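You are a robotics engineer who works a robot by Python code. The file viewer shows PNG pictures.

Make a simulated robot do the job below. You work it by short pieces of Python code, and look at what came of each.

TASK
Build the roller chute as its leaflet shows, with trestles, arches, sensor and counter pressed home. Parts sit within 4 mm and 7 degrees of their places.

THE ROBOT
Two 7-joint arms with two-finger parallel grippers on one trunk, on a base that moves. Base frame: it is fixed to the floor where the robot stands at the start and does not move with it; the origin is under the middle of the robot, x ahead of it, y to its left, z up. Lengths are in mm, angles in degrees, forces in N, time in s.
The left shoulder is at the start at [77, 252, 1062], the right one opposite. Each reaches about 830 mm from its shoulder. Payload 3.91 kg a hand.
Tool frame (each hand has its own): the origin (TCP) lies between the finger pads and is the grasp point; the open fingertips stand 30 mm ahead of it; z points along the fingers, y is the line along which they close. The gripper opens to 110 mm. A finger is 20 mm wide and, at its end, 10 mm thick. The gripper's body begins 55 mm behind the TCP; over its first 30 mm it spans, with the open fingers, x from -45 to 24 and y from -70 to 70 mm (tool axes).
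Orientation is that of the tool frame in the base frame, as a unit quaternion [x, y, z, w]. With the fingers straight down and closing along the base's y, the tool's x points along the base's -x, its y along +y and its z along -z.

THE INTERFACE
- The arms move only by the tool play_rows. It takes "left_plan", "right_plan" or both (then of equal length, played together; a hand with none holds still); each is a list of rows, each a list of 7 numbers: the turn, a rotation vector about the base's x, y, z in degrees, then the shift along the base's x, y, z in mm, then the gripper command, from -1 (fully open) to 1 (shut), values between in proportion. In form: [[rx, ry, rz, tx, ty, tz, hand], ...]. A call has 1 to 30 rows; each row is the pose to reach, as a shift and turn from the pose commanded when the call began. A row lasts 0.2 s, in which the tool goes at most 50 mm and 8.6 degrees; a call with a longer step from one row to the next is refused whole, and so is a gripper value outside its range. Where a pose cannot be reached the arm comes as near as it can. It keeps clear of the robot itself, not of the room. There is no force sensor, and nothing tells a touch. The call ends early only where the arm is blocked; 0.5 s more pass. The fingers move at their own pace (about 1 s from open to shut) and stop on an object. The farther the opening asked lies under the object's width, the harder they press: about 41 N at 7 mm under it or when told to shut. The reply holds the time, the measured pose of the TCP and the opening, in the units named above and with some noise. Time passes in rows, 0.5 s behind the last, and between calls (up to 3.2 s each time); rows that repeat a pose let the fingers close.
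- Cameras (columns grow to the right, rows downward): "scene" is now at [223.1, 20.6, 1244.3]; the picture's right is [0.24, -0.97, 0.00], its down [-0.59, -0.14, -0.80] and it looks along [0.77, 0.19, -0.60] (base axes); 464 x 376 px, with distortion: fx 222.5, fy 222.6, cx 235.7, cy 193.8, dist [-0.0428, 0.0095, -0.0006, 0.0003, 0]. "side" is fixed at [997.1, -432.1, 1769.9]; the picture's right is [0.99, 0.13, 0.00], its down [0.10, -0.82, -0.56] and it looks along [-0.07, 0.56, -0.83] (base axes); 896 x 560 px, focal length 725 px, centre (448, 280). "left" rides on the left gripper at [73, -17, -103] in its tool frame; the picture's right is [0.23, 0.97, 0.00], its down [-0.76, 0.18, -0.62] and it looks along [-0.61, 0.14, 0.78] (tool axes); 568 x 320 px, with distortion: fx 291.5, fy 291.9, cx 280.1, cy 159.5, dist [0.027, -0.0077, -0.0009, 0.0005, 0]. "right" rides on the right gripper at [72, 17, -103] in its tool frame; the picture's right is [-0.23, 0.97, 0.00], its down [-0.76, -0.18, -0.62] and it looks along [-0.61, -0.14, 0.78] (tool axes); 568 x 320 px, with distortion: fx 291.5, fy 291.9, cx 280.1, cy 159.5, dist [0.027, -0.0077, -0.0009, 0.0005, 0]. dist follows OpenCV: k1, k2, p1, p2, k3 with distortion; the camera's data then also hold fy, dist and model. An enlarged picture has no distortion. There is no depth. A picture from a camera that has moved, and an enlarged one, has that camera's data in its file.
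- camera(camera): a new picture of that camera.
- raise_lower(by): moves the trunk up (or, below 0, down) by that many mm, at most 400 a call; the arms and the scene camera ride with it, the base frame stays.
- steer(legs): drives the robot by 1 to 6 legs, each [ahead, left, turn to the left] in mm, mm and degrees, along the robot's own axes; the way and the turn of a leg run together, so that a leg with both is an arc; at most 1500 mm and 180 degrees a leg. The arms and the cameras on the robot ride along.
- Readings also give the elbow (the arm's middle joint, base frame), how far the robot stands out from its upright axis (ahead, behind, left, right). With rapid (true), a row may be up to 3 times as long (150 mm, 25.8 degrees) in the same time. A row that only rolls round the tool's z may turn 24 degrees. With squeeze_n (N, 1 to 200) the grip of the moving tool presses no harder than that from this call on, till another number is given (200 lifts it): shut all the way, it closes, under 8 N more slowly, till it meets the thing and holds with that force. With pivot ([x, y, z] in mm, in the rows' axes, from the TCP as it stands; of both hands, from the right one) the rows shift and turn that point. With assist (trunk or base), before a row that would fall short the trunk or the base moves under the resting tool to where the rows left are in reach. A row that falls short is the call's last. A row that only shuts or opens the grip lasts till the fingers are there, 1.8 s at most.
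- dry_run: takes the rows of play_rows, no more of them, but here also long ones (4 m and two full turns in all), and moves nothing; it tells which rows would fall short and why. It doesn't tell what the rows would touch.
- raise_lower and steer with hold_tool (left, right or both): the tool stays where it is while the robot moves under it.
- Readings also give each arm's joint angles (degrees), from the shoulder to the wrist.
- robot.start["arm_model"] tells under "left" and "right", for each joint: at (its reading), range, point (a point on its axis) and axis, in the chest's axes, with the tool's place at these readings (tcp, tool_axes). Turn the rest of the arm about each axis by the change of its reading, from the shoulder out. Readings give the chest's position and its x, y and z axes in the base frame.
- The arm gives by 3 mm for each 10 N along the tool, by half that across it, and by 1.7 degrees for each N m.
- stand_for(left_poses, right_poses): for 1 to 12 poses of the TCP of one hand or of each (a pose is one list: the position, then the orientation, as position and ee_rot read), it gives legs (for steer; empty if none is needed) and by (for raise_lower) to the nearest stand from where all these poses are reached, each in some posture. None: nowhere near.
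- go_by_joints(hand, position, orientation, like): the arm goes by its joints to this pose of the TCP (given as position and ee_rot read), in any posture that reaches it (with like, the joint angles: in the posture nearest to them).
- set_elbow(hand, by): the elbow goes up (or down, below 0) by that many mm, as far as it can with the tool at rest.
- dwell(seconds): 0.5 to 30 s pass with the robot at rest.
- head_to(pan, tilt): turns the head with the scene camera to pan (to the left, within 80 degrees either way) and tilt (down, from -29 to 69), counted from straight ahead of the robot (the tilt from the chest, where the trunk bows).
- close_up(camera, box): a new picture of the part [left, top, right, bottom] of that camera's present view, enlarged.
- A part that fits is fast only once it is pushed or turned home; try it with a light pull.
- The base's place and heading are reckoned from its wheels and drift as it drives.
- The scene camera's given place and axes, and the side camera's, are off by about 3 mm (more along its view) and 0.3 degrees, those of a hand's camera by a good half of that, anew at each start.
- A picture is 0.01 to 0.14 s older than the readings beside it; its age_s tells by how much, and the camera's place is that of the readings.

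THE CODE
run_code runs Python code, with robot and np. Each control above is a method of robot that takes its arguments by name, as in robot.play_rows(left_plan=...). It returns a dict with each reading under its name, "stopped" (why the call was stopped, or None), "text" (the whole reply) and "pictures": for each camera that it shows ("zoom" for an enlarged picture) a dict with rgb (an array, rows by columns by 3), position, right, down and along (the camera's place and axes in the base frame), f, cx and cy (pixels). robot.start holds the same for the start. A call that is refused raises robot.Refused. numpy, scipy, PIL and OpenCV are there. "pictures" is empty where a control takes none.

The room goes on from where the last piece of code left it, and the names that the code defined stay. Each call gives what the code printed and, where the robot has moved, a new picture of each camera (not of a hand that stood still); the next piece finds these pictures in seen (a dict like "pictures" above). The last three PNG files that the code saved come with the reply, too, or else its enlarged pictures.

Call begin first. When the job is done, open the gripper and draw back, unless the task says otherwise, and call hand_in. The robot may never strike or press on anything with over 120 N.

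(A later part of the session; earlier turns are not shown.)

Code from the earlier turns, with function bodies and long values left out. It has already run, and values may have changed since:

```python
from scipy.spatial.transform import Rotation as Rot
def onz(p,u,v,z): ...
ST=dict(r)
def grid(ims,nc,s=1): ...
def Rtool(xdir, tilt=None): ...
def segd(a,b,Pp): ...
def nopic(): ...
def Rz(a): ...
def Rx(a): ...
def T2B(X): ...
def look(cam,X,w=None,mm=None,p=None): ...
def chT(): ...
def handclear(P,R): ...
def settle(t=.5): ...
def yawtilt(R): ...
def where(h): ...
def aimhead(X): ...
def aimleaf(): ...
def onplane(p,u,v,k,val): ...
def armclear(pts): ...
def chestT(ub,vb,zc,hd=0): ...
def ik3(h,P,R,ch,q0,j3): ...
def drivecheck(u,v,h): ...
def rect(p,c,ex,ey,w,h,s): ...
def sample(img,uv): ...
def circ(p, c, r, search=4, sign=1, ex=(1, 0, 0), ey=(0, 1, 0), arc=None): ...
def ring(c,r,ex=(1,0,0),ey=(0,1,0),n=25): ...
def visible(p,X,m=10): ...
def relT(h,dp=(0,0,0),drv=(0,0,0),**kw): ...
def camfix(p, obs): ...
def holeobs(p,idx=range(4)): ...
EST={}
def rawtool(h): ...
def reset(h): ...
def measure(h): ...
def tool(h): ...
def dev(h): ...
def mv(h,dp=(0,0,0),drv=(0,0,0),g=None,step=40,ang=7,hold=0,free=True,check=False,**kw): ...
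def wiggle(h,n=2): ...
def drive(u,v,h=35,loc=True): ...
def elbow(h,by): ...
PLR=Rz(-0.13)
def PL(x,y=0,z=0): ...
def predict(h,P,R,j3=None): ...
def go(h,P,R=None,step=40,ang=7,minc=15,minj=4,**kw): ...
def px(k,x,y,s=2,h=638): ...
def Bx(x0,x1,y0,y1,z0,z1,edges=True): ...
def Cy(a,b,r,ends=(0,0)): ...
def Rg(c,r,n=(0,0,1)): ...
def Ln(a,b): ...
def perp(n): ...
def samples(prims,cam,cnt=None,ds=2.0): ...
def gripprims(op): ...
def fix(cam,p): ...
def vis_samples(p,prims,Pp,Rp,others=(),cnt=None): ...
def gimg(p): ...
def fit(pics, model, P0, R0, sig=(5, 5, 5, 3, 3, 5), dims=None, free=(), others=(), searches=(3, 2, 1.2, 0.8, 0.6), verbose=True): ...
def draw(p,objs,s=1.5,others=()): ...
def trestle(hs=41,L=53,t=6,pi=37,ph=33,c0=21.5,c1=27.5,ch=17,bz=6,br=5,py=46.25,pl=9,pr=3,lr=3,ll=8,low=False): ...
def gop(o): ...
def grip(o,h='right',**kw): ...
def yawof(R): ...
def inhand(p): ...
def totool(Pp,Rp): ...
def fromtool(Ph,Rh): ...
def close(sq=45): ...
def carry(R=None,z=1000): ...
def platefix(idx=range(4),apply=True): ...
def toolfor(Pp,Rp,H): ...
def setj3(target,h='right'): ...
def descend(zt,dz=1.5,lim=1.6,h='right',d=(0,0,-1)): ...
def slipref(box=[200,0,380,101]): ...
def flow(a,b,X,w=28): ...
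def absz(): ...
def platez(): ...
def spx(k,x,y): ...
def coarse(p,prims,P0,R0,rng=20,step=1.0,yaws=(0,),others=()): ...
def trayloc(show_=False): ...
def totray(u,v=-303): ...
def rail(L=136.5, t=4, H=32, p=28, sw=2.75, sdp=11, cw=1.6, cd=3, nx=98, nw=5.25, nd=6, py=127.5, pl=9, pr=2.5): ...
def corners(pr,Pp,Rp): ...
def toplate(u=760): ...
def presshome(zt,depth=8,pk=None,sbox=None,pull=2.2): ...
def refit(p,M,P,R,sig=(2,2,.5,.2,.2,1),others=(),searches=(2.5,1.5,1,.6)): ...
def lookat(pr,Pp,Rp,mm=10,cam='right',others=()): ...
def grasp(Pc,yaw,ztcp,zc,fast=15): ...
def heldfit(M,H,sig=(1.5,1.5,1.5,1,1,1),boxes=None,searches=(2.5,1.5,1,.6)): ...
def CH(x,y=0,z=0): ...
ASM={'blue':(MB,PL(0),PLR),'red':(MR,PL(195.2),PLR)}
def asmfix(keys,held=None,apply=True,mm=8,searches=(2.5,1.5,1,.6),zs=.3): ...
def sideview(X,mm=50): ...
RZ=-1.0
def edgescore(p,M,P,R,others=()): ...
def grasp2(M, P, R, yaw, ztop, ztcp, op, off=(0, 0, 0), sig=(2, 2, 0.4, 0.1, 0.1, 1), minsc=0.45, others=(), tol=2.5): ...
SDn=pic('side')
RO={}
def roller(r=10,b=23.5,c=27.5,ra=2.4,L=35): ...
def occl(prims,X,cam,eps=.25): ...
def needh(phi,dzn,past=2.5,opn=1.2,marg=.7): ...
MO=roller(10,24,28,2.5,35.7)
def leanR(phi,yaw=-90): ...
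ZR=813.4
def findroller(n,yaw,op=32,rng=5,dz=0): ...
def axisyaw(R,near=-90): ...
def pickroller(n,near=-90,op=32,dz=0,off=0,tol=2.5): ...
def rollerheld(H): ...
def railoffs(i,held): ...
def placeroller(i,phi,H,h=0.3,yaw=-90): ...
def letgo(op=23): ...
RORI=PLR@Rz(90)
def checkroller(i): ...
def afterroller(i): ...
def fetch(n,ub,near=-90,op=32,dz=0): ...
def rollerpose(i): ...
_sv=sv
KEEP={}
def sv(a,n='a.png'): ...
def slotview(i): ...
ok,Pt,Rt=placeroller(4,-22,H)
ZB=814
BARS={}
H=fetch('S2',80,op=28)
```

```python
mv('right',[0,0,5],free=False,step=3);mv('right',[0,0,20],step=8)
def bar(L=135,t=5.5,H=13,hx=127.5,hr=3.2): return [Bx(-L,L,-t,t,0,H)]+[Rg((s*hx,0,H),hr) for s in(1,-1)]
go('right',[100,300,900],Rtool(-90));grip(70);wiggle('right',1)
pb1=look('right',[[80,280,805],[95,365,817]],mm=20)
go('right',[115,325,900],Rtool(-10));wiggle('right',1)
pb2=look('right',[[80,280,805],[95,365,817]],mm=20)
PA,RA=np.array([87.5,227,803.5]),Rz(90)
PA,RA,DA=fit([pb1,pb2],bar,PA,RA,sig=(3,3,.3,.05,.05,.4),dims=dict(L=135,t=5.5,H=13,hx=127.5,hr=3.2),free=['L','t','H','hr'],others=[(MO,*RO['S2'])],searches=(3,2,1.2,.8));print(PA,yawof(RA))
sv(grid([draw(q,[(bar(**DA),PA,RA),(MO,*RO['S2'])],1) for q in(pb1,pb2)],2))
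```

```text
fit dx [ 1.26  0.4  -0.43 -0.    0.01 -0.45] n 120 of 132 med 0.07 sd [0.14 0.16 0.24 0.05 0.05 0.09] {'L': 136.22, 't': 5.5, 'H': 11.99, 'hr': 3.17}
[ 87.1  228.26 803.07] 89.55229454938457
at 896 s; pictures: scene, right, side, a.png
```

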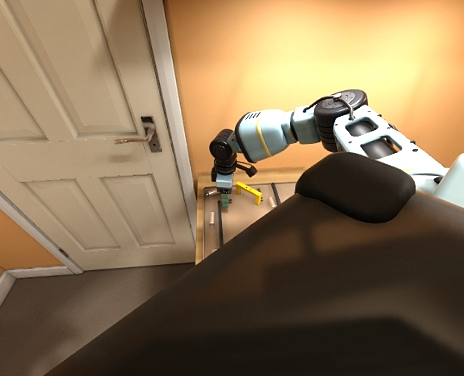

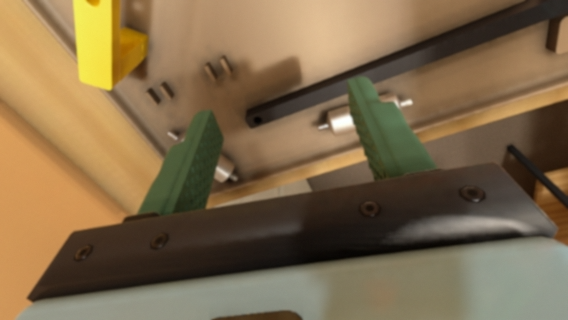

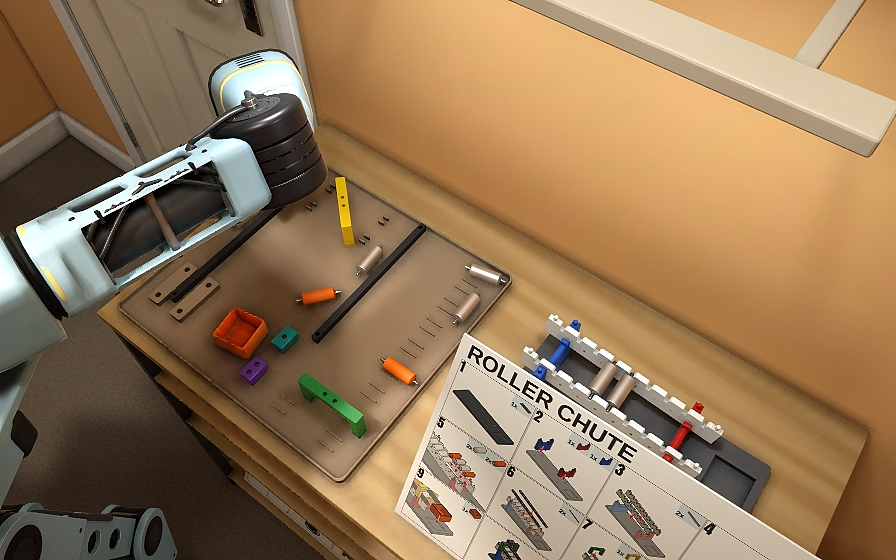

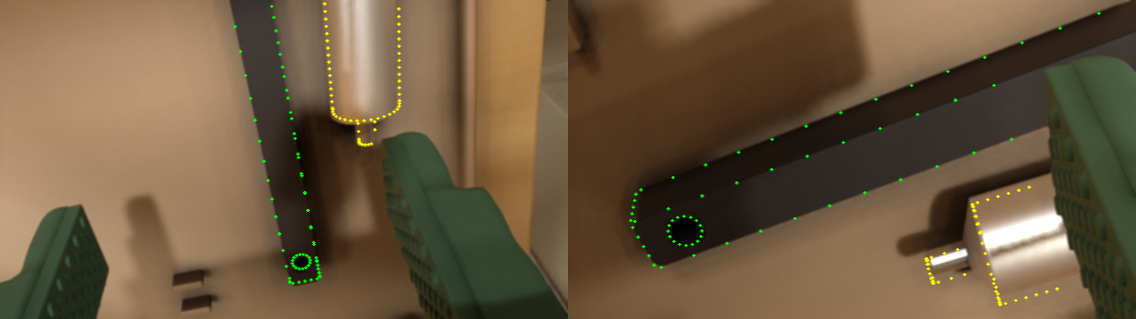

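```python
DBAR=dict(L=136.5,t=5.5,H=12,hx=127.5,hr=3.2);MA=bar(**DBAR)
def pickroller(n,near=-90,op=32,dz=0,off=0,tol=2.5,lean=0,side=0):
    P,R=RO[n];yw=axisyaw(R,near);grip(op)
    def tp(P,yw):
        Rt=Rtool(yw)@Rx(lean);return P+Rtool(yw)@[off,side,0]-Rt@[0,.75,27.3],Rt
    Pt,Rt=tp(np.r_[P[:2],ZR+dz],yw);go('right',Pt-Rt[:,2]*50,Rt,step=25);go('right',Pt-Rt[:,2]*24,Rt,step=15);wiggle('right',1)
    p=lookat(MO,P,R,6);Pn,Rn=refit(p,MO,P,R,sig=(2,2,.2,.01,.3,2),searches=(2,1.2,.8));sc_=edgescore(p,MO,Pn,Rn);sv(draw(p,[(MO,Pn,Rn)],1),'g.png')
    print('hover check shift',Pn-P,'score %.2f'%sc_)
    if np.linalg.norm((Pn-P)[:2])>tol or sc_<.5: raise RuntimeError('part not where expected')
    RO[n]=(Pn,Rn);Pt,Rt=tp(np.r_[Pn[:2],ZR+dz],axisyaw(Rn,near));go('right',Pt-Rt[:,2]*14,Rt,step=8)
    if not descend(Pt[2],2.4,lim=1.8,d=Rt[:,2]): raise RuntimeError('contact on the way down')
    close(12);close(30);H=(np.array([totool(Pn,Rn)[0][0],.75,27.4]),Rtool(0).T)
    mv('right',[0,0,10],step=4);mv('right',[0,0,70],step=20)
    if not 17.5<ST['right_opening']<21: raise RuntimeError('bad opening %s'%ST['right_opening'])
    return H
def quiet(f,*a,**k):
    import io,contextlib
    b=io.StringIO()
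    try:
        with contextlib.redirect_stdout(b): return f(*a,**k)
    except Exception:
        print(b.getvalue()[-900:]);nopic();raise
    finally:
        print('\n'.join(l for l in b.getvalue().split('\n') if l.startswith(('hover','held [','closed','rail offs','roller','CONTACT','NOTE','STEER','large','asm','loc'))))
go('right',[70,290,900],Rtool(-93))
H=quiet(pickroller,'S2',op=23.5);H=quiet(rollerheld,H)
carry(Rtool(-90));toplate(680)
ok,Pt,Rt=placeroller(3,-22,H);print(ok,absz()-Pt[2])
sv(slotview(3))
```

```text
hover check shift [ 0.07  0.74 -0.11] score 0.91
closed: opening 18.9 dev [-0.03  0.4  -0.01] [-0.05 -0.05 -0.14]
closed: opening 18.3 dev [-0.03  0.4  -0.01] [-0.05 -0.05 -0.14]
held [-0.18  0.87 27.52] [[1.0, 0.0004, -0.0028], [0.0004, -1.0, -0.0], [-0.0028, -0.0, -1.0]]
large innovation [-0.01 -1.89  1.91]
loc 50 [0.81, -3.72, 0.05, 0.0, -0.0, 0.49] px 0.10 base [ 683.19 -307.19   35.31]
right [669.28 335.72 931.78] ypr [-90.05, -0.01, 22.13] open 18.3 q [96, 28, -124, 56, 99, -82, 62] elb [ 817.  168. 1241.] clr 64
rail offs [[0.67, 0.2, 0.19], [0.62, -0.34, 0.23]]
11.7:(0.2 0.8 0.7|-0.0 0.3) 9.7:(-0.8 0.4 0.1|0.0 0.3) 7.7:(-0.9 -0.2 -0.1|-0.1 0.2) 5.7:(-0.1 0.0 0.3|0.0 0.3) 3.7:(-0.9 -0.0 -0.1|0.0 0.2) 1.7:(-0.3 0.4 0.2|-0.0 0.3) 0.0:(-0.1 0.2 0.8|-0.0 0.2)
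True 1.145966822838659
at 948 s; pictures: scene, right, left, side, a.png
```

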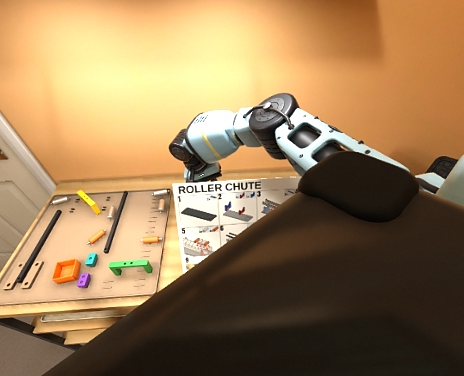

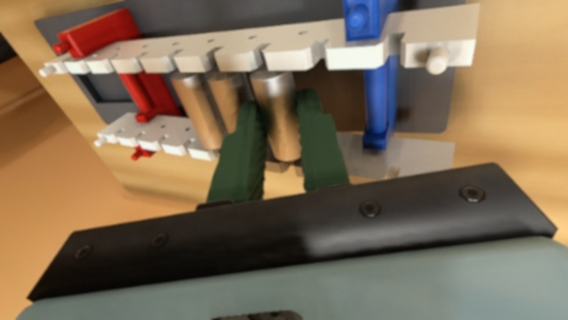

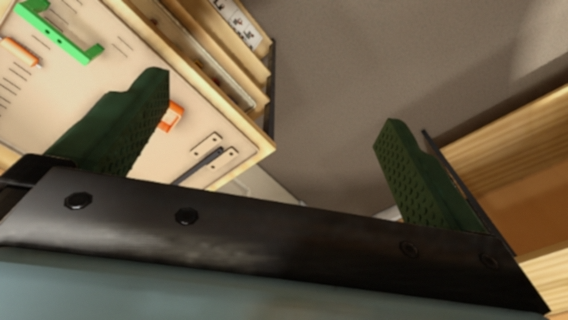

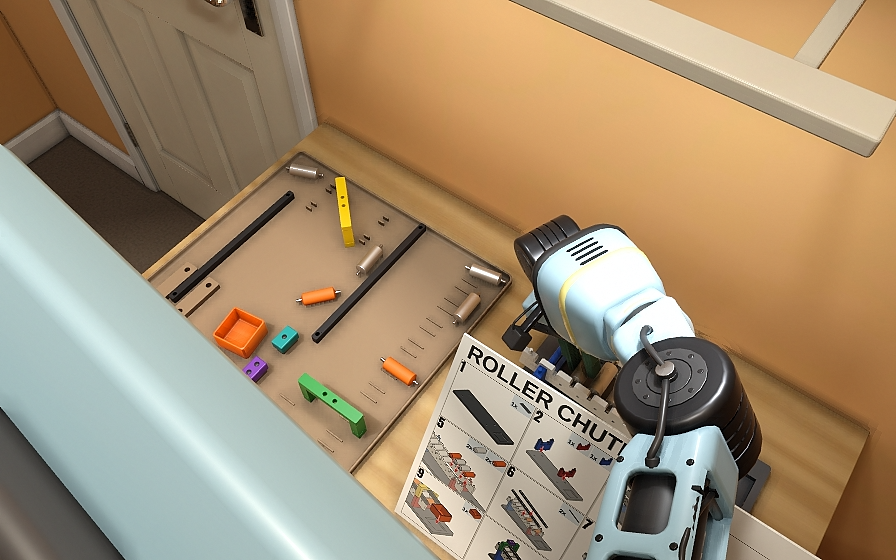

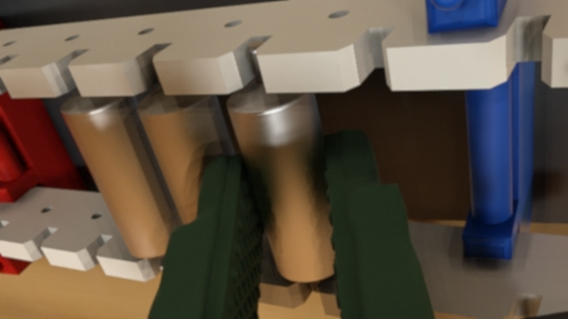

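```python
def fetch(n,ub,near=-90,op=32,dz=0,**k):
    carry(Rtool(-90));totray(ub)
    p=findroller(n,axisyaw(RO[n][1],near),op,dz=dz)
    H=pickroller(n,near,op,dz,**k);return rollerheld(H)
quiet(afterroller,3)
H=quiet(fetch,'S5',270,op=25,lean=15)
go('right',tool('right')[0]+[0,0,30],Rtool(-90))
carry(Rtool(-90));toplate(660)
ok,Pt,Rt=placeroller(2,-22,H);print(ok,absz()-Pt[2])
sv(slotview(2))
```

```text
roller 3 off [ 0.48 -0.68  0.3 ] score 0.93
hover check shift [ 0.63 -0.69 -0.08] score 0.83
closed: opening 18.9 dev [0.1  0.29 0.86] [ 0.06  0.04 -0.15]
closed: opening 18.4 dev [0.1  0.29 0.86] [ 0.04  0.04 -0.16]
held [-1.    0.97 27.6 ] [[0.9999, 0.0007, -0.0128], [0.0007, -1.0, -0.0], [-0.0128, -0.0, -0.9999]]
loc 33 [5.64, 1.05, 0.03, 0.0, -0.0, 0.42] px 0.08 base [ 658.05 -303.66   35.34]
large innovation [-0.31  0.55  2.67]
right [641.22 334.59 934.49] ypr [-90.09, -0.16, 21.98] open 18.4 q [95, 28, -121, 56, 97, -83, 63] elb [ 795.  168. 1239.] clr 64
rail offs [[0.94, 0.96, -0.08], [1.02, 0.7, 0.08]]
11.8:(0.3 0.5 0.7|0.1 -0.1) 9.8:(-0.4 0.2 -0.6|0.2 -0.0) 7.8:(0.6 0.3 0.3|0.1 -0.1) 5.8:(-1.6 -0.0 -0.8|0.1 -0.1) 3.8:(-0.5 0.6 -0.0|0.1 -0.1) 1.8:(-1.1 0.0 -0.4|0.2 -0.1) 0.0:(-2.1 -0.2 1.0|0.2 -0.1)
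True 1.279441858181599
at 1019 s; pictures: scene, right, left, side, a.png
```

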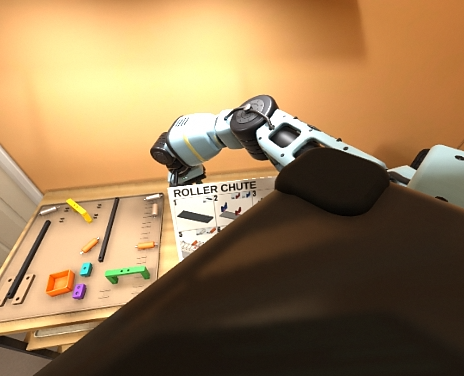

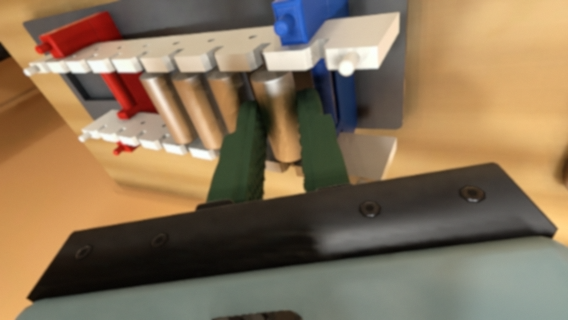

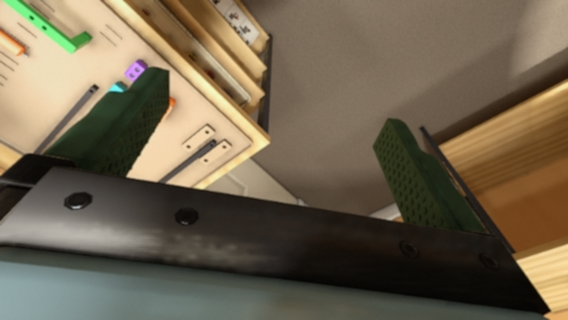

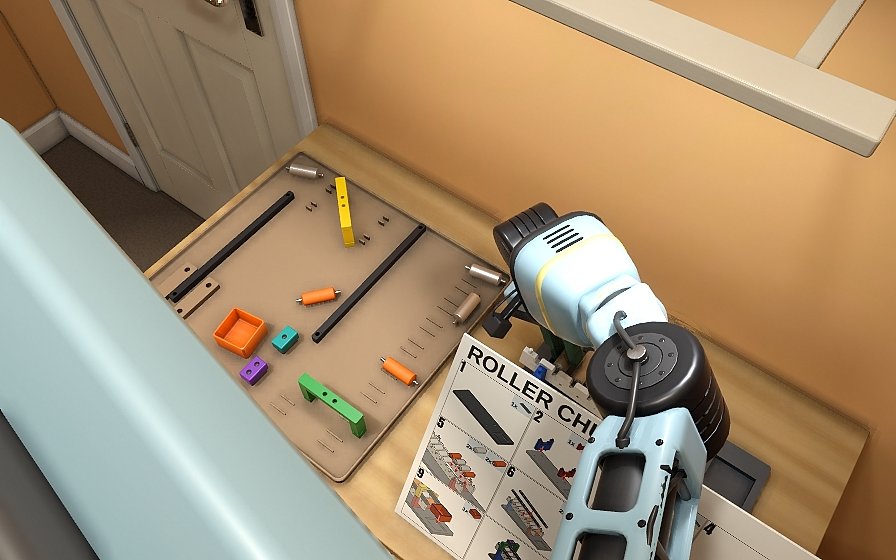

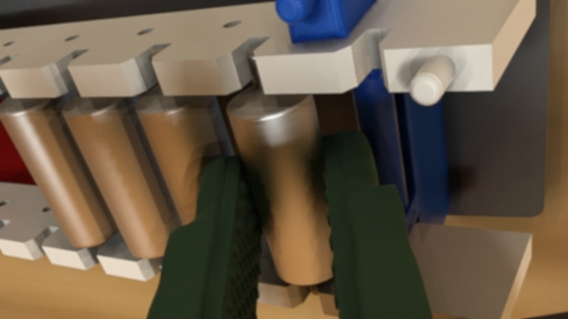

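```python
quiet(afterroller,2)
for ub in(-40,10,60):
    ch=chestT(ub,-300,1257,35);q,e=ik3('right',np.array([72,413,840.]),Rtool(22),ch,np.array([90,30,-120,45,110,-60,-50.]),-120);print(ub,q.round(),round(e,1))
q,e=ik3('right',np.array([453,423,840.]),Rtool(16),chestT(380,-300,1257,35),np.array([90,30,-120,45,110,-60,-50.]),-120);print(q.round(),e)
nopic()
```

```text
roller 2 off [-0.48  0.67  1.33] score 0.96
-40 [  88.   46. -120.   49.  111.  -57.  -77.] 0.0
10 [  87.   39. -120.   44.  112.  -58.  -75.] 0.0
60 [  86.   30. -120.   35.  115.  -60.  -76.] 0.0
[  86.   38. -120.   40.  115.  -59.  -73.] 1.3436011602021701e-12
at 1027 s; pictures: scene, right, side, n.png
```

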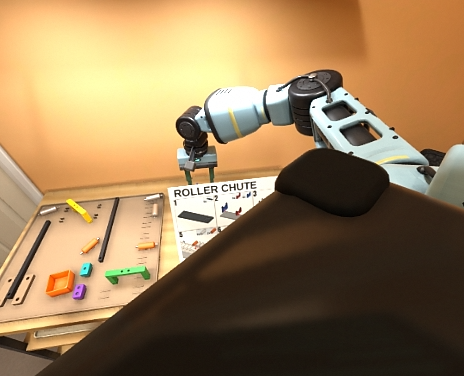

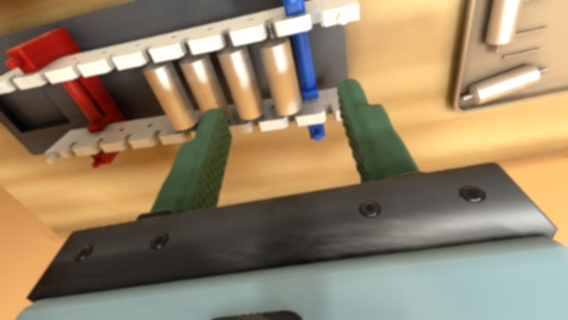

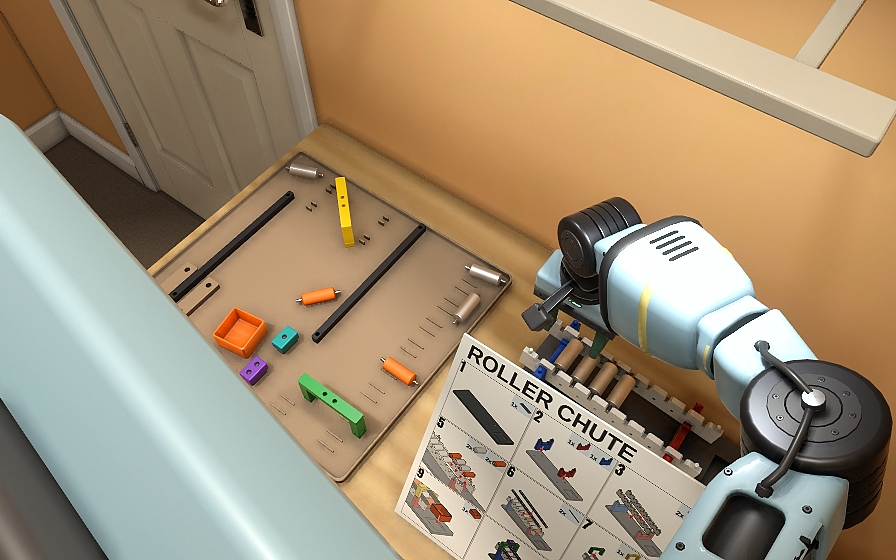

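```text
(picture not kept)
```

```python
H=quiet(fetch,'S1',30,near=0,op=26)
carry(Rtool(0));go('right',tool('right')[0],Rtool(-90));toplate(665)
ok,Pt,Rt=placeroller(1,-22,H);print(ok,absz()-Pt[2])
sv(slotview(1))
```

```text
large innovation [ 1.89 -0.12  1.84]
hover check shift [-0.48 -0.49 -0.04] score 0.91
closed: opening 19.0 dev [ 0.41 -0.6   0.07] [ 0.    0.07 -0.09]
closed: opening 18.4 dev [ 0.45 -0.57  0.07] [ 0.    0.07 -0.09]
held [-0.59  0.94 27.56] [[1.0, 0.0007, -0.0099], [0.0007, -1.0, -0.0], [-0.0099, -0.0, -1.0]]
loc 33 [4.54, -2.93, 0.02, 0.0, 0.0, 0.68] px 0.06 base [ 664.04 -298.53   35.08]
right [612.26 334.66 937.38] ypr [-90.19, 0.16, 22.17] open 18.4 q [95, 22, -122, 50, 100, -84, 62] elb [ 766.  165. 1237.] clr 64
rail offs [[0.97, 1.12, -0.04], [1.17, 0.84, -0.07]]
11.9:(0.1 0.7 0.1|-0.1 0.1) 9.9:(0.2 0.6 0.5|-0.1 0.1) 7.9:(-1.3 0.3 -0.0|0.0 0.1) 5.9:(-0.5 0.2 0.3|0.0 0.1) 3.9:(-0.4 -0.3 0.1|-0.0 0.2) 1.9:(-0.3 -0.1 0.7|-0.1 0.2) 0.0:(-0.0 -0.3 1.5|-0.1 0.3)
True 1.7868971858998748
at 1100 s; pictures: scene, right, left, side, a.png
```

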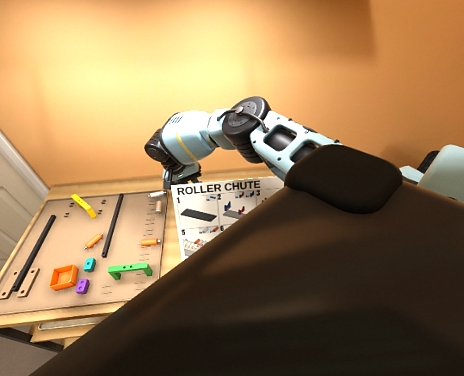

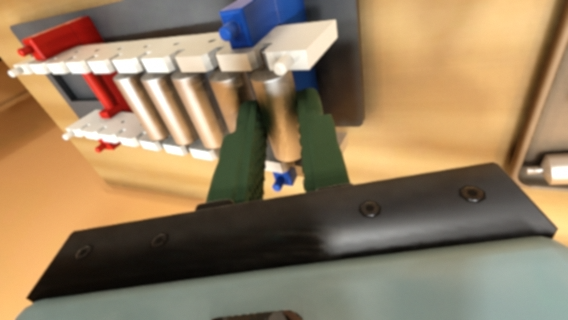

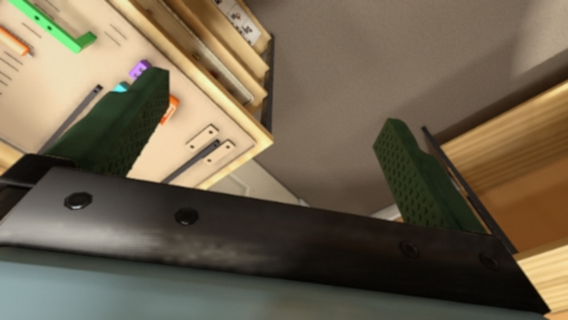

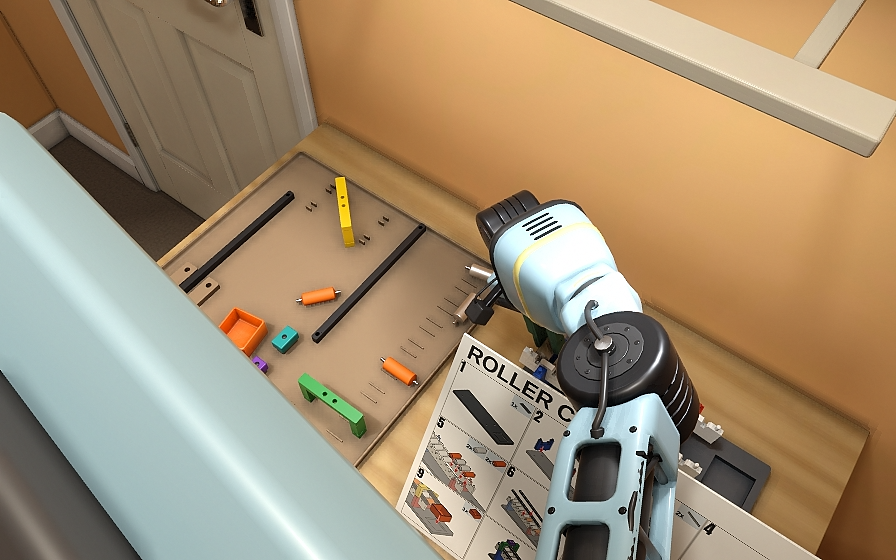

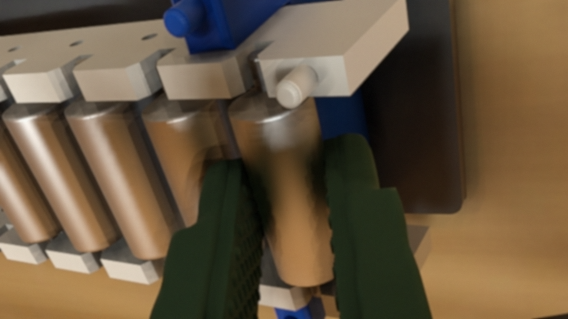

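```python
quiet(afterroller,1)
H=quiet(fetch,'O1',250,op=30)
carry(Rtool(-90));toplate(790)
ok,Pt,Rt=placeroller(6,35,H,h=.6);print(ok,absz()-Pt[2]);where('right')
sv(grid([KEEP['c.png'],slotview(6)],2))
```

```text
roller 1 off [0.06 0.32 1.02] score 0.92
large innovation [-0.63  1.36  3.36]
hover check shift [ 0.07  0.12 -0.11] score 0.91
closed: opening 18.9 dev [ 0.48 -0.88  0.53] [ 0.14  0.04 -0.15]
closed: opening 18.6 dev [ 0.48 -0.88  0.53] [ 0.14  0.04 -0.15]
held [-0.38  0.87 27.69] [[1.0, -0.0029, -0.0076], [-0.0029, -1.0, 0.0], [-0.0076, 0.0, -1.0]]
loc 129 [7.33, -0.98, 0.03, -0.0, 0.0, 0.47] px 0.07 base [ 790.89 -302.38   35.41]
right [779.36 334.08 919.05] ypr [-90.01, 0.02, -34.93] open 18.6 q [95, 56, -122, 79, 133, -32, 30] elb [1087.  167. 1240.] clr 49
rail offs [[-1.08, 0.52, 0.14], [-2.12, 0.54, 0.1]]
11.3:(0.0 -0.5 -0.3|-0.1 0.3) 9.3:(-0.3 0.5 -0.1|-0.1 0.4) 7.3:(1.4 0.8 0.7|-0.2 0.4) 5.3:(0.5 -0.3 0.1|-0.2 0.3) 3.3:(0.3 -0.2 0.6|-0.1 0.3) 1.3:(0.3 0.1 0.9|-0.1 0.3) 0.0:(0.2 0.3 0.6|0.1 0.3)
True 1.17887474882707
right [776.74 334.57 893.53] ypr [-90.21, -0.02, -35.1] open 18.6 q [90, 55, -120, 76, 134, -30, 27] elb [1080.  167. 1222.] clr 35
at 1175 s; pictures: scene, right, left, side, a.png
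```

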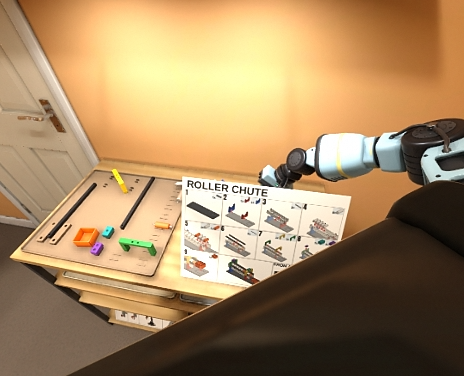

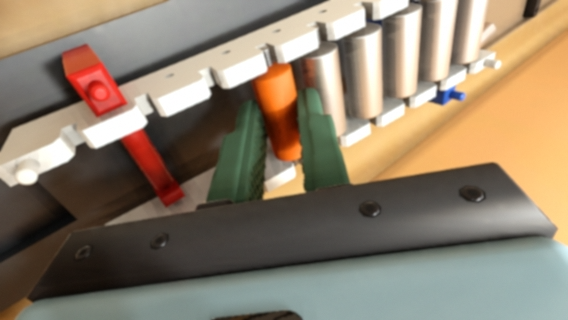

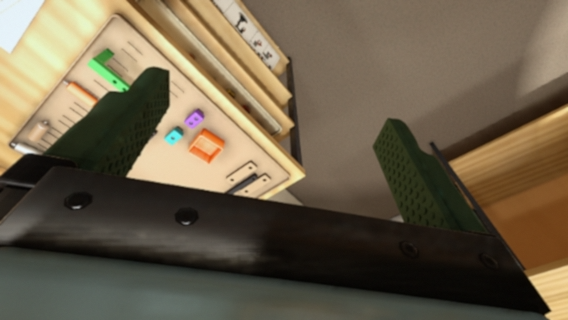

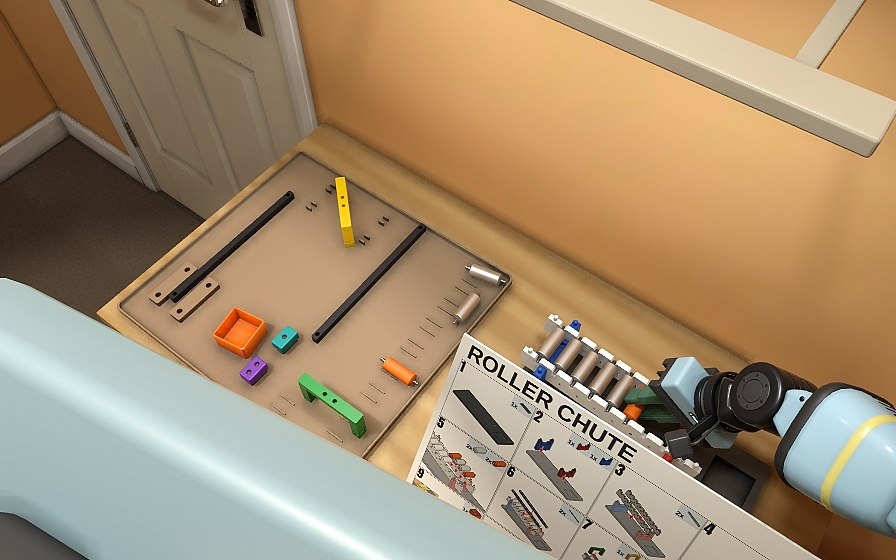

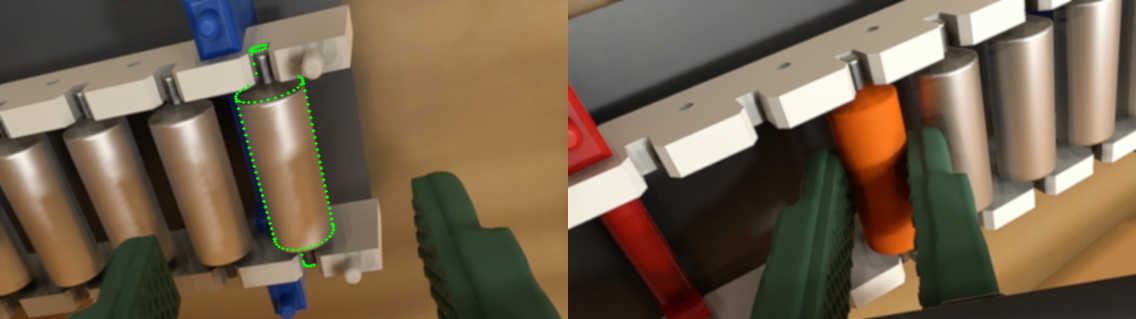

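```python
quiet(afterroller,6)
carry(Rtool(-90));quiet(totray,400)
VV={n:[] for n in('S7','S6','O2')};grip(90)
for P,yw,ns in[((465,345,915),-90,('S7','S6')),((455,385,915),0,('S7','S6')),((440,205,915),-5,('O2',)),((450,200,915),-90,('O2',))]:
    go('right',P,Rtool(yw));wiggle('right',1)
    for n in ns:
        q=lookat(MO,*RO[n],25)
        if q is not None: VV[n].append(q)
o=[]
for n,vs in VV.items():
    P,R=coarse(vs[0 if n!='S6' else -1],MO,np.r_[RO[n][0][:2],ZR],RO[n][1],5,.7,(-6,-3,0,3,6))
    P,R,_=fit(vs,MO,P,R,sig=(2,2,2,.01,2,2),searches=(2.5,1.5,1,.6));print(n,P,'yaw %.1f pitch %.1f'%(yawof(R),np.degrees(np.arcsin(R[2,0]))));RO[n]=(P,R);o+=[draw(q,[(MO,P,R)],.8) for q in vs]
sv(grid(o,2))
```

```text
roller 6 off [-0.58 -0.24  0.45] score 0.97

large innovation [-0.03 -0.1   2.53]
coarse 0.57 (next 0.00) [-0.1 -0.8] -3
fit dx [ 1.24 -0.59 -3.83 -0.    0.37  1.53] n 184 of 247 med 0.19 sd [0.09 0.05 0.19 0.01 0.34 0.12] {}
S7 [467.75 354.83 809.57] yaw 91.0 pitch -0.4
coarse 0.60 (next 0.00) [ 3.4 -0.8] -3
fit dx [-0.09  0.34 -0.63 -0.   -0.07 -1.06] n 182 of 258 med 0.09 sd [0.08 0.1  0.2  0.01 0.43 0.25] {}
S6 [456.01 422.59 812.77] yaw 11.7 pitch 0.1
coarse 0.60 (next 0.00) [2.7 1.3] -3
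fit dx [-1.    0.71 -2.99 -0.   -0.54  0.59] n 204 of 233 med 0.14 sd [0.06 0.06 0.18 0.01 0.4  0.16] {}
O2 [453.63 207.13 810.41] yaw -0.3 pitch 0.5
at 1214 s; pictures: scene, right, left, side, a.png
```

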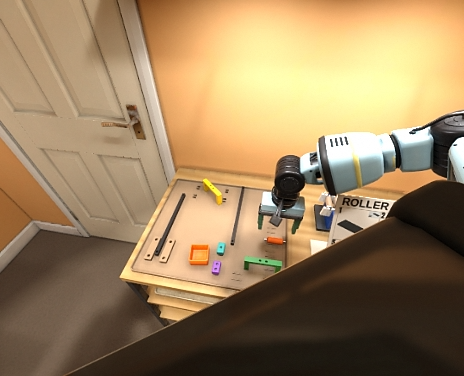

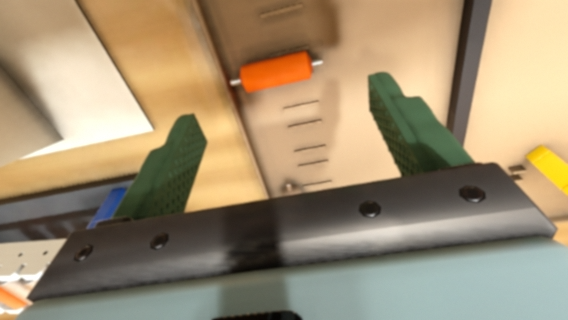

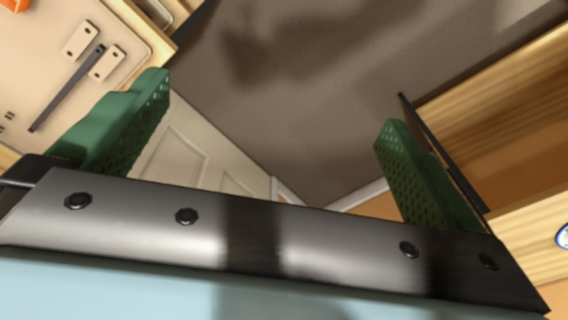

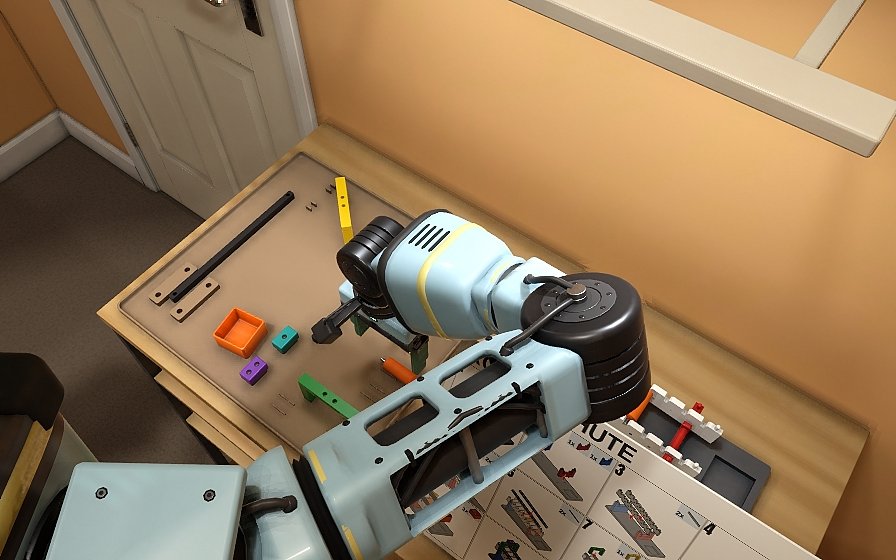

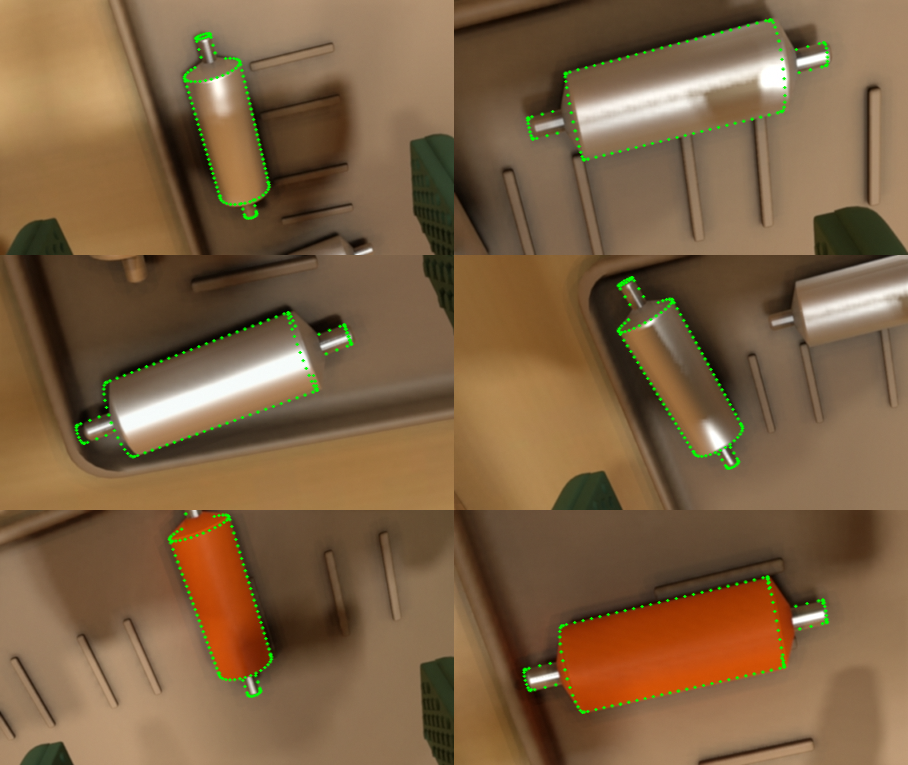

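```python
for n in VV: RO[n]=(np.r_[RO[n][0][:2],ZR],Rz(yawof(RO[n][1])))
def fetch2(n,near=-90,op=32,**k):
    p=findroller(n,axisyaw(RO[n][1],near),op);H=pickroller(n,near,op,0,**k);return rollerheld(H)
H=quiet(fetch2,'S7',op=26,lean=8)
go('right',tool('right')[0]+[-20,0,40],Rtool(-90))
carry(Rtool(-90));toplate(790)
ok,Pt,Rt=placeroller(7,35,H,h=.6);print(ok,absz()-Pt[2])
sv(slotview(7))
```

```text
hover check shift [ 0.06 -0.2  -0.12] score 0.85
closed: opening 19.1 dev [-0.56  0.19 -0.24] [ 0.11 -0.22  0.13]
closed: opening 18.5 dev [-0.56  0.19 -0.24] [ 0.11 -0.22  0.13]
held [-0.6   0.94 27.64] [[1.0, -0.0005, -0.0003], [-0.0005, -1.0, 0.0], [-0.0003, 0.0, -1.0]]
loc 126 [2.05, -2.18, 0.01, -0.0, 0.0, 0.14] px 0.07 base [ 786.18 -307.25   35.14]
large innovation [ 1.44 -0.41  3.39]
right [806.39 333.46 915.58] ypr [-90.04, -0.15, -35.17] open 18.5 q [92, 59, -120, 78, 133, -34, 26] elb [1107.  153. 1233.] clr 40
rail offs [[-1.04, 1.13, 0.09], [-2.37, 0.85, 0.23]]
11.3:(0.4 -0.3 0.5|-0.1 0.2) 9.3:(-0.2 0.2 0.6|-0.1 0.2) 7.3:(0.6 -0.6 0.5|-0.1 0.1) 5.3:(-0.2 0.6 0.8|-0.0 0.2) 3.3:(-0.1 0.0 0.1|-0.1 0.2) 1.3:(1.1 -0.8 0.6|-0.1 0.2) 0.0:(1.8 -0.7 0.6|-0.0 0.2)
True 1.2010449051875867
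at 1272 s; pictures: scene, right, left, side, a.png
```

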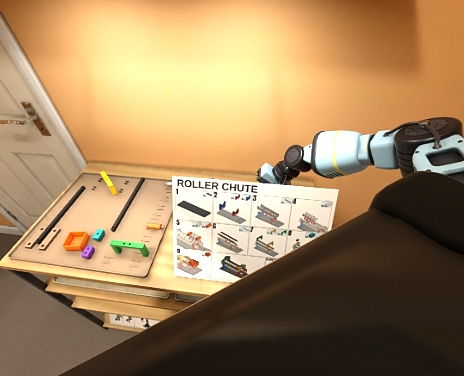

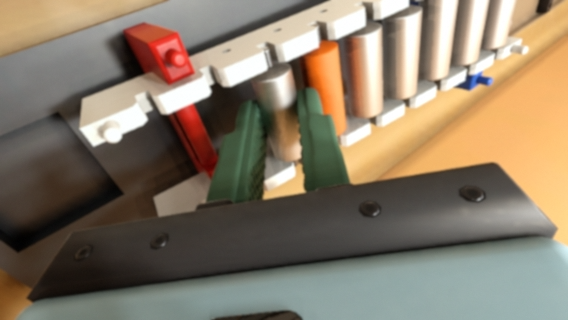

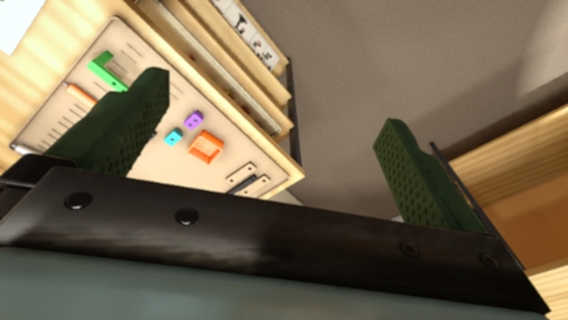

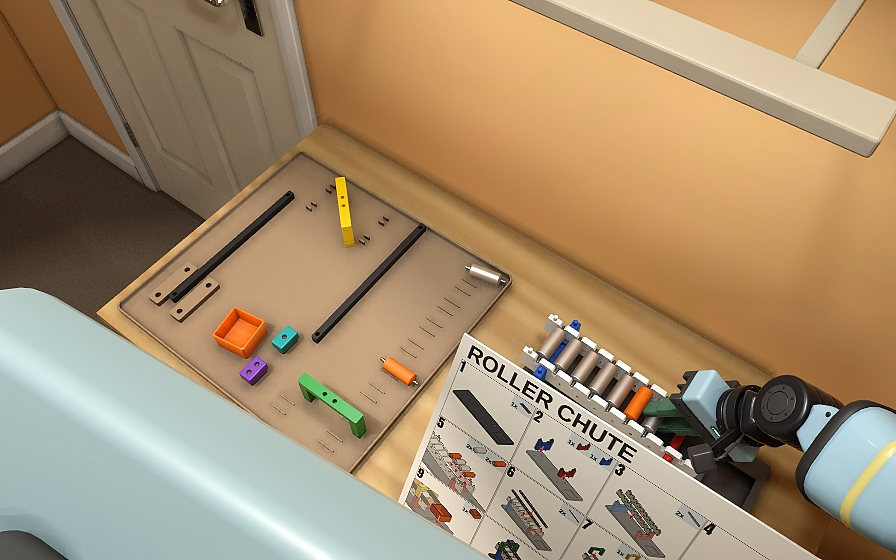

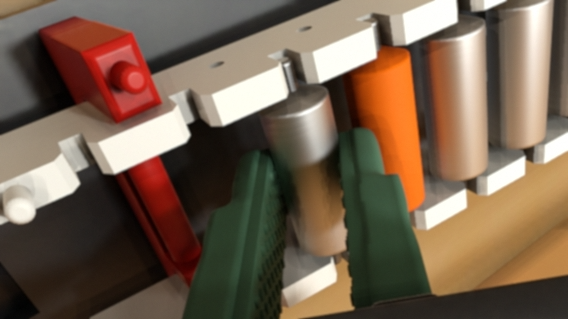

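```python
quiet(afterroller,7)
carry(Rtool(-90));quiet(totray,370)
H=quiet(fetch2,'S6',near=0,op=26,lean=10)
go('right',tool('right')[0]+[-30,-40,50],Rtool(0))
carry(Rtool(-90));toplate(800)
ok,Pt,Rt=placeroller(8,35,H,h=.6);print(ok,absz()-Pt[2]);where('right')
sv(slotview(8))
```

```text
roller 7 off [-1.26  0.74  1.07] score 0.98

large innovation [ 0.82  0.01 11.68]
large innovation [-0.54  0.34 -6.72]
hover check shift [ 0.1   1.07 -0.05] score 0.93
closed: opening 19.2 dev [-0.24 -0.6   0.79] [ 0.12 -0.1  -0.22]
closed: opening 18.7 dev [-0.24 -0.6   0.79] [ 0.12 -0.1  -0.22]
held [ 0.1   1.01 27.63] [[1.0, -0.0011, -0.0022], [-0.0011, -1.0, 0.0], [-0.0022, 0.0, -1.0]]
loc 135 [4.07, -4.06, -0.0, -0.0, -0.0, 0.4] px 0.18 base [ 805.61 -300.     34.74]
large innovation [-1.04 -1.36  6.01]
NOTE elbow posture changed -122.3 -107.1
right [834.16 335.8  912.39] ypr [-90.06, -0.16, -35.05] open 18.7 q [93, 60, -121, 78, 135, -34, 24] elb [1130.  155. 1234.] clr 43
rail offs [[-0.73, 0.38, 0.07], [0.98, 0.53, -0.01]]
11.5:(1.2 -0.2 0.6|-0.2 0.1) 9.5:(0.2 0.0 1.0|-0.1 0.0) 7.5:(-0.4 0.9 0.6|-0.2 0.0) 5.5:(0.0 0.7 0.5|-0.2 0.0) 3.5:(-0.7 0.3 0.6|-0.1 0.0) 1.5:(0.1 -0.2 0.2|-0.2 0.0) 0.0:(0.2 -0.2 1.5|-0.2 0.1)
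True 2.0681656416885517
right [834.4  335.09 887.26] ypr [-90.11, -0.05, -35.0] open 18.7 q [88, 58, -118, 76, 136, -33, 21] elb [1123.  156. 1219.] clr 32
at 1353 s; pictures: scene, right, left, side, a.png
```

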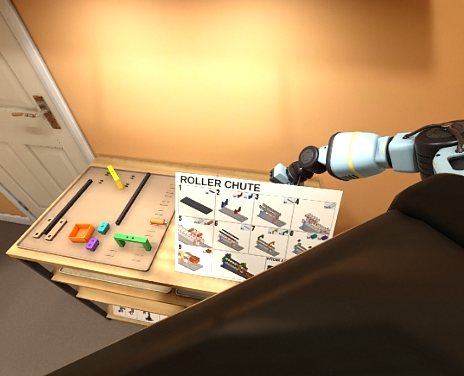

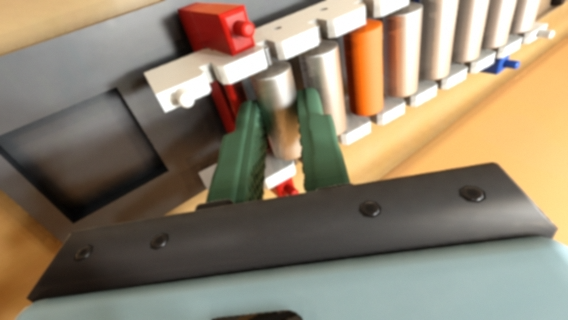

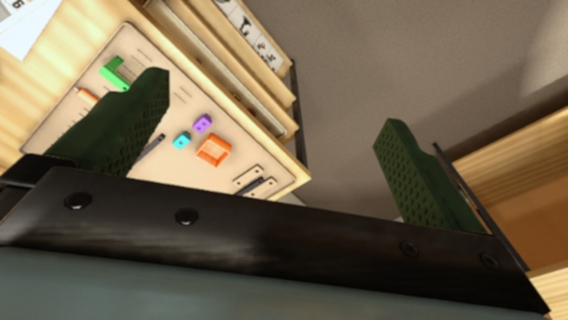

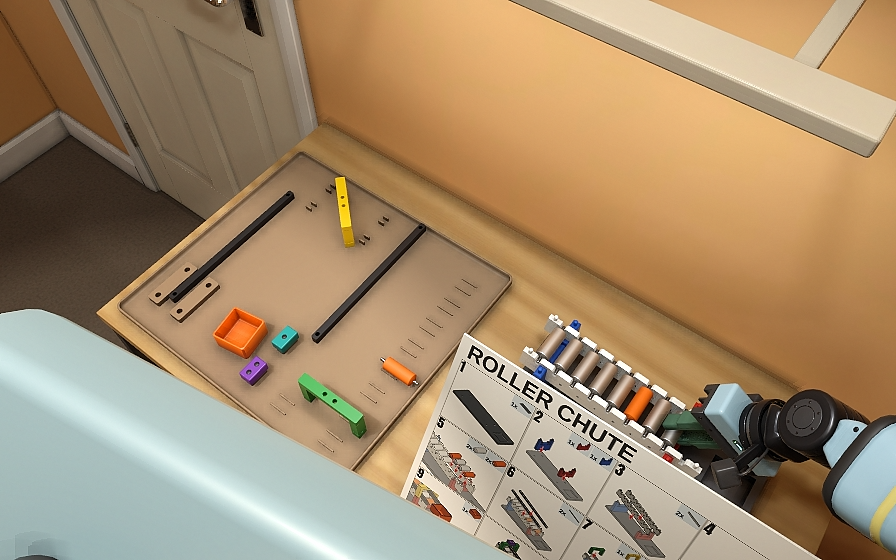

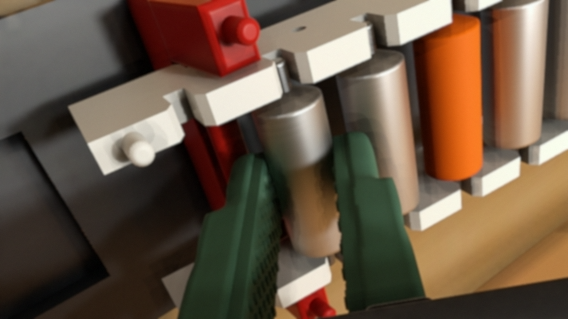

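```python
def measure(h):
    e=EST[h]
    for k_ in range(4):
        P,R=rawtool(h);inn=P-e['P']
        if np.linalg.norm(inn)<1.8: break
        settle(1.0)
    k=e['v']/(e['v']+.16)
    if np.linalg.norm(inn)>2.5: print('large innovation',inn);k=1;e['v']=.16
    e['P']=e['P']+k*inn;e['v']=max(e['v']*(1-k),.16 if k==1 else 0)
    k=e['w']/(e['w']+.003);e['R']=Rot.from_rotvec(k*(R*e['R'].inv()).as_rotvec())*e['R'];e['w']*=1-k
quiet(afterroller,8);print(chT()[0],ST['trunk travel left (down, up)'])
carry(Rtool(-90));quiet(totray,400);where('right')
go('right',[430,230,980],Rtool(0))
H=quiet(fetch2,'O2',near=0,op=30)
go('right',tool('right')[0]+[-30,40,50],Rtool(0))
carry(Rtool(-90));toplate(810)
ok,Pt,Rt=placeroller(9,35,H,h=1.2);print(ok,absz()-Pt[2]);where('right')
sv(slotview(9))
```

```text
roller 8 off [-0.08  0.24  1.49] score 0.99
[ 815.62 -316.78 1264.4 ] [-517.0, -2.0]

right [416.97 331.12 999.93] ypr [-90.06, 0.02, -0.06] open 59.7 q [107, 48, -120, 79, 102, -70, 62] elb [ 660.  171. 1293.] clr 118
large innovation [1.53 0.58 9.01]


Traceback (most recent call last):
  File "code92", line 21, in quiet
    with contextlib.redirect_stdout(b): return f(*a,**k)
                                               ~^^^^^^^^
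  File "code98", line 4, in fetch2
    p=findroller(n,axisyaw(RO[n][1],near),op);H=pickroller(n,near,op,0,**k);return rollerheld(H)
  File "code86", line 5, in findroller
    Rt=Rtool(yaw);go('right',np.r_[P[:2],max(tool('right')[0][2],900)],Rt);go('right',np.r_[P[:2],895]+Rt@[8,0,0],Rt);wiggle('right',1)
                                                                           ~~^^^^^^^^^^^^^^^^^^^^^^^^^^^^^^^^^^^^^^^^
  File "code46", line 14, in go
    if cm<minc or jm<minj or em>1: raise RuntimeError('refused: clearance %.0f joint margin %.0f err %.1f q %s'%(cm,jm,em,q.round()))
                                   ^^^^^^^^^^^^^^^^^^^^^^^^^^^^^^^^^^^^^^^^^^^^^^^^^^^^^^^^^^^^^^^^^^^^^^^^^^^^^^^^^^^^^^^^^^^^^^^^^^
RuntimeError: refused: clearance 6 joint margin 25 err 0.0 q [  96.   59. -122.  106.   80.  -59.   -4.]
at 1384 s; pictures: scene, right, left, side, n.png
```

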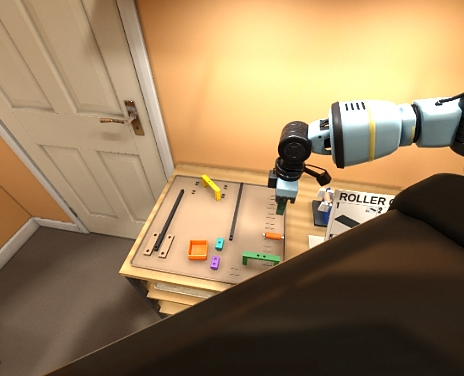

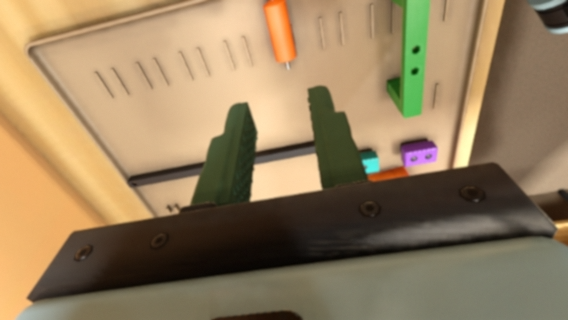

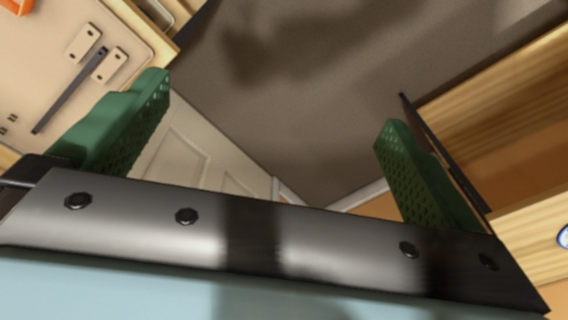

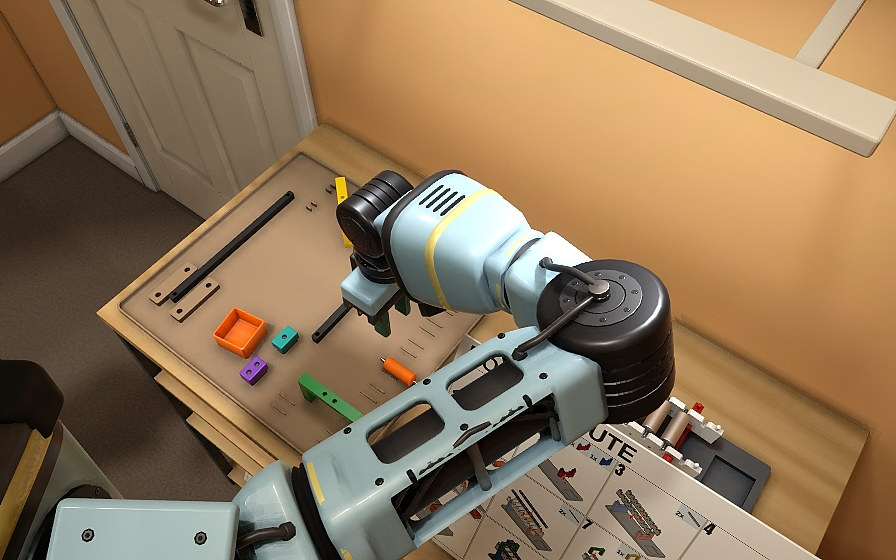

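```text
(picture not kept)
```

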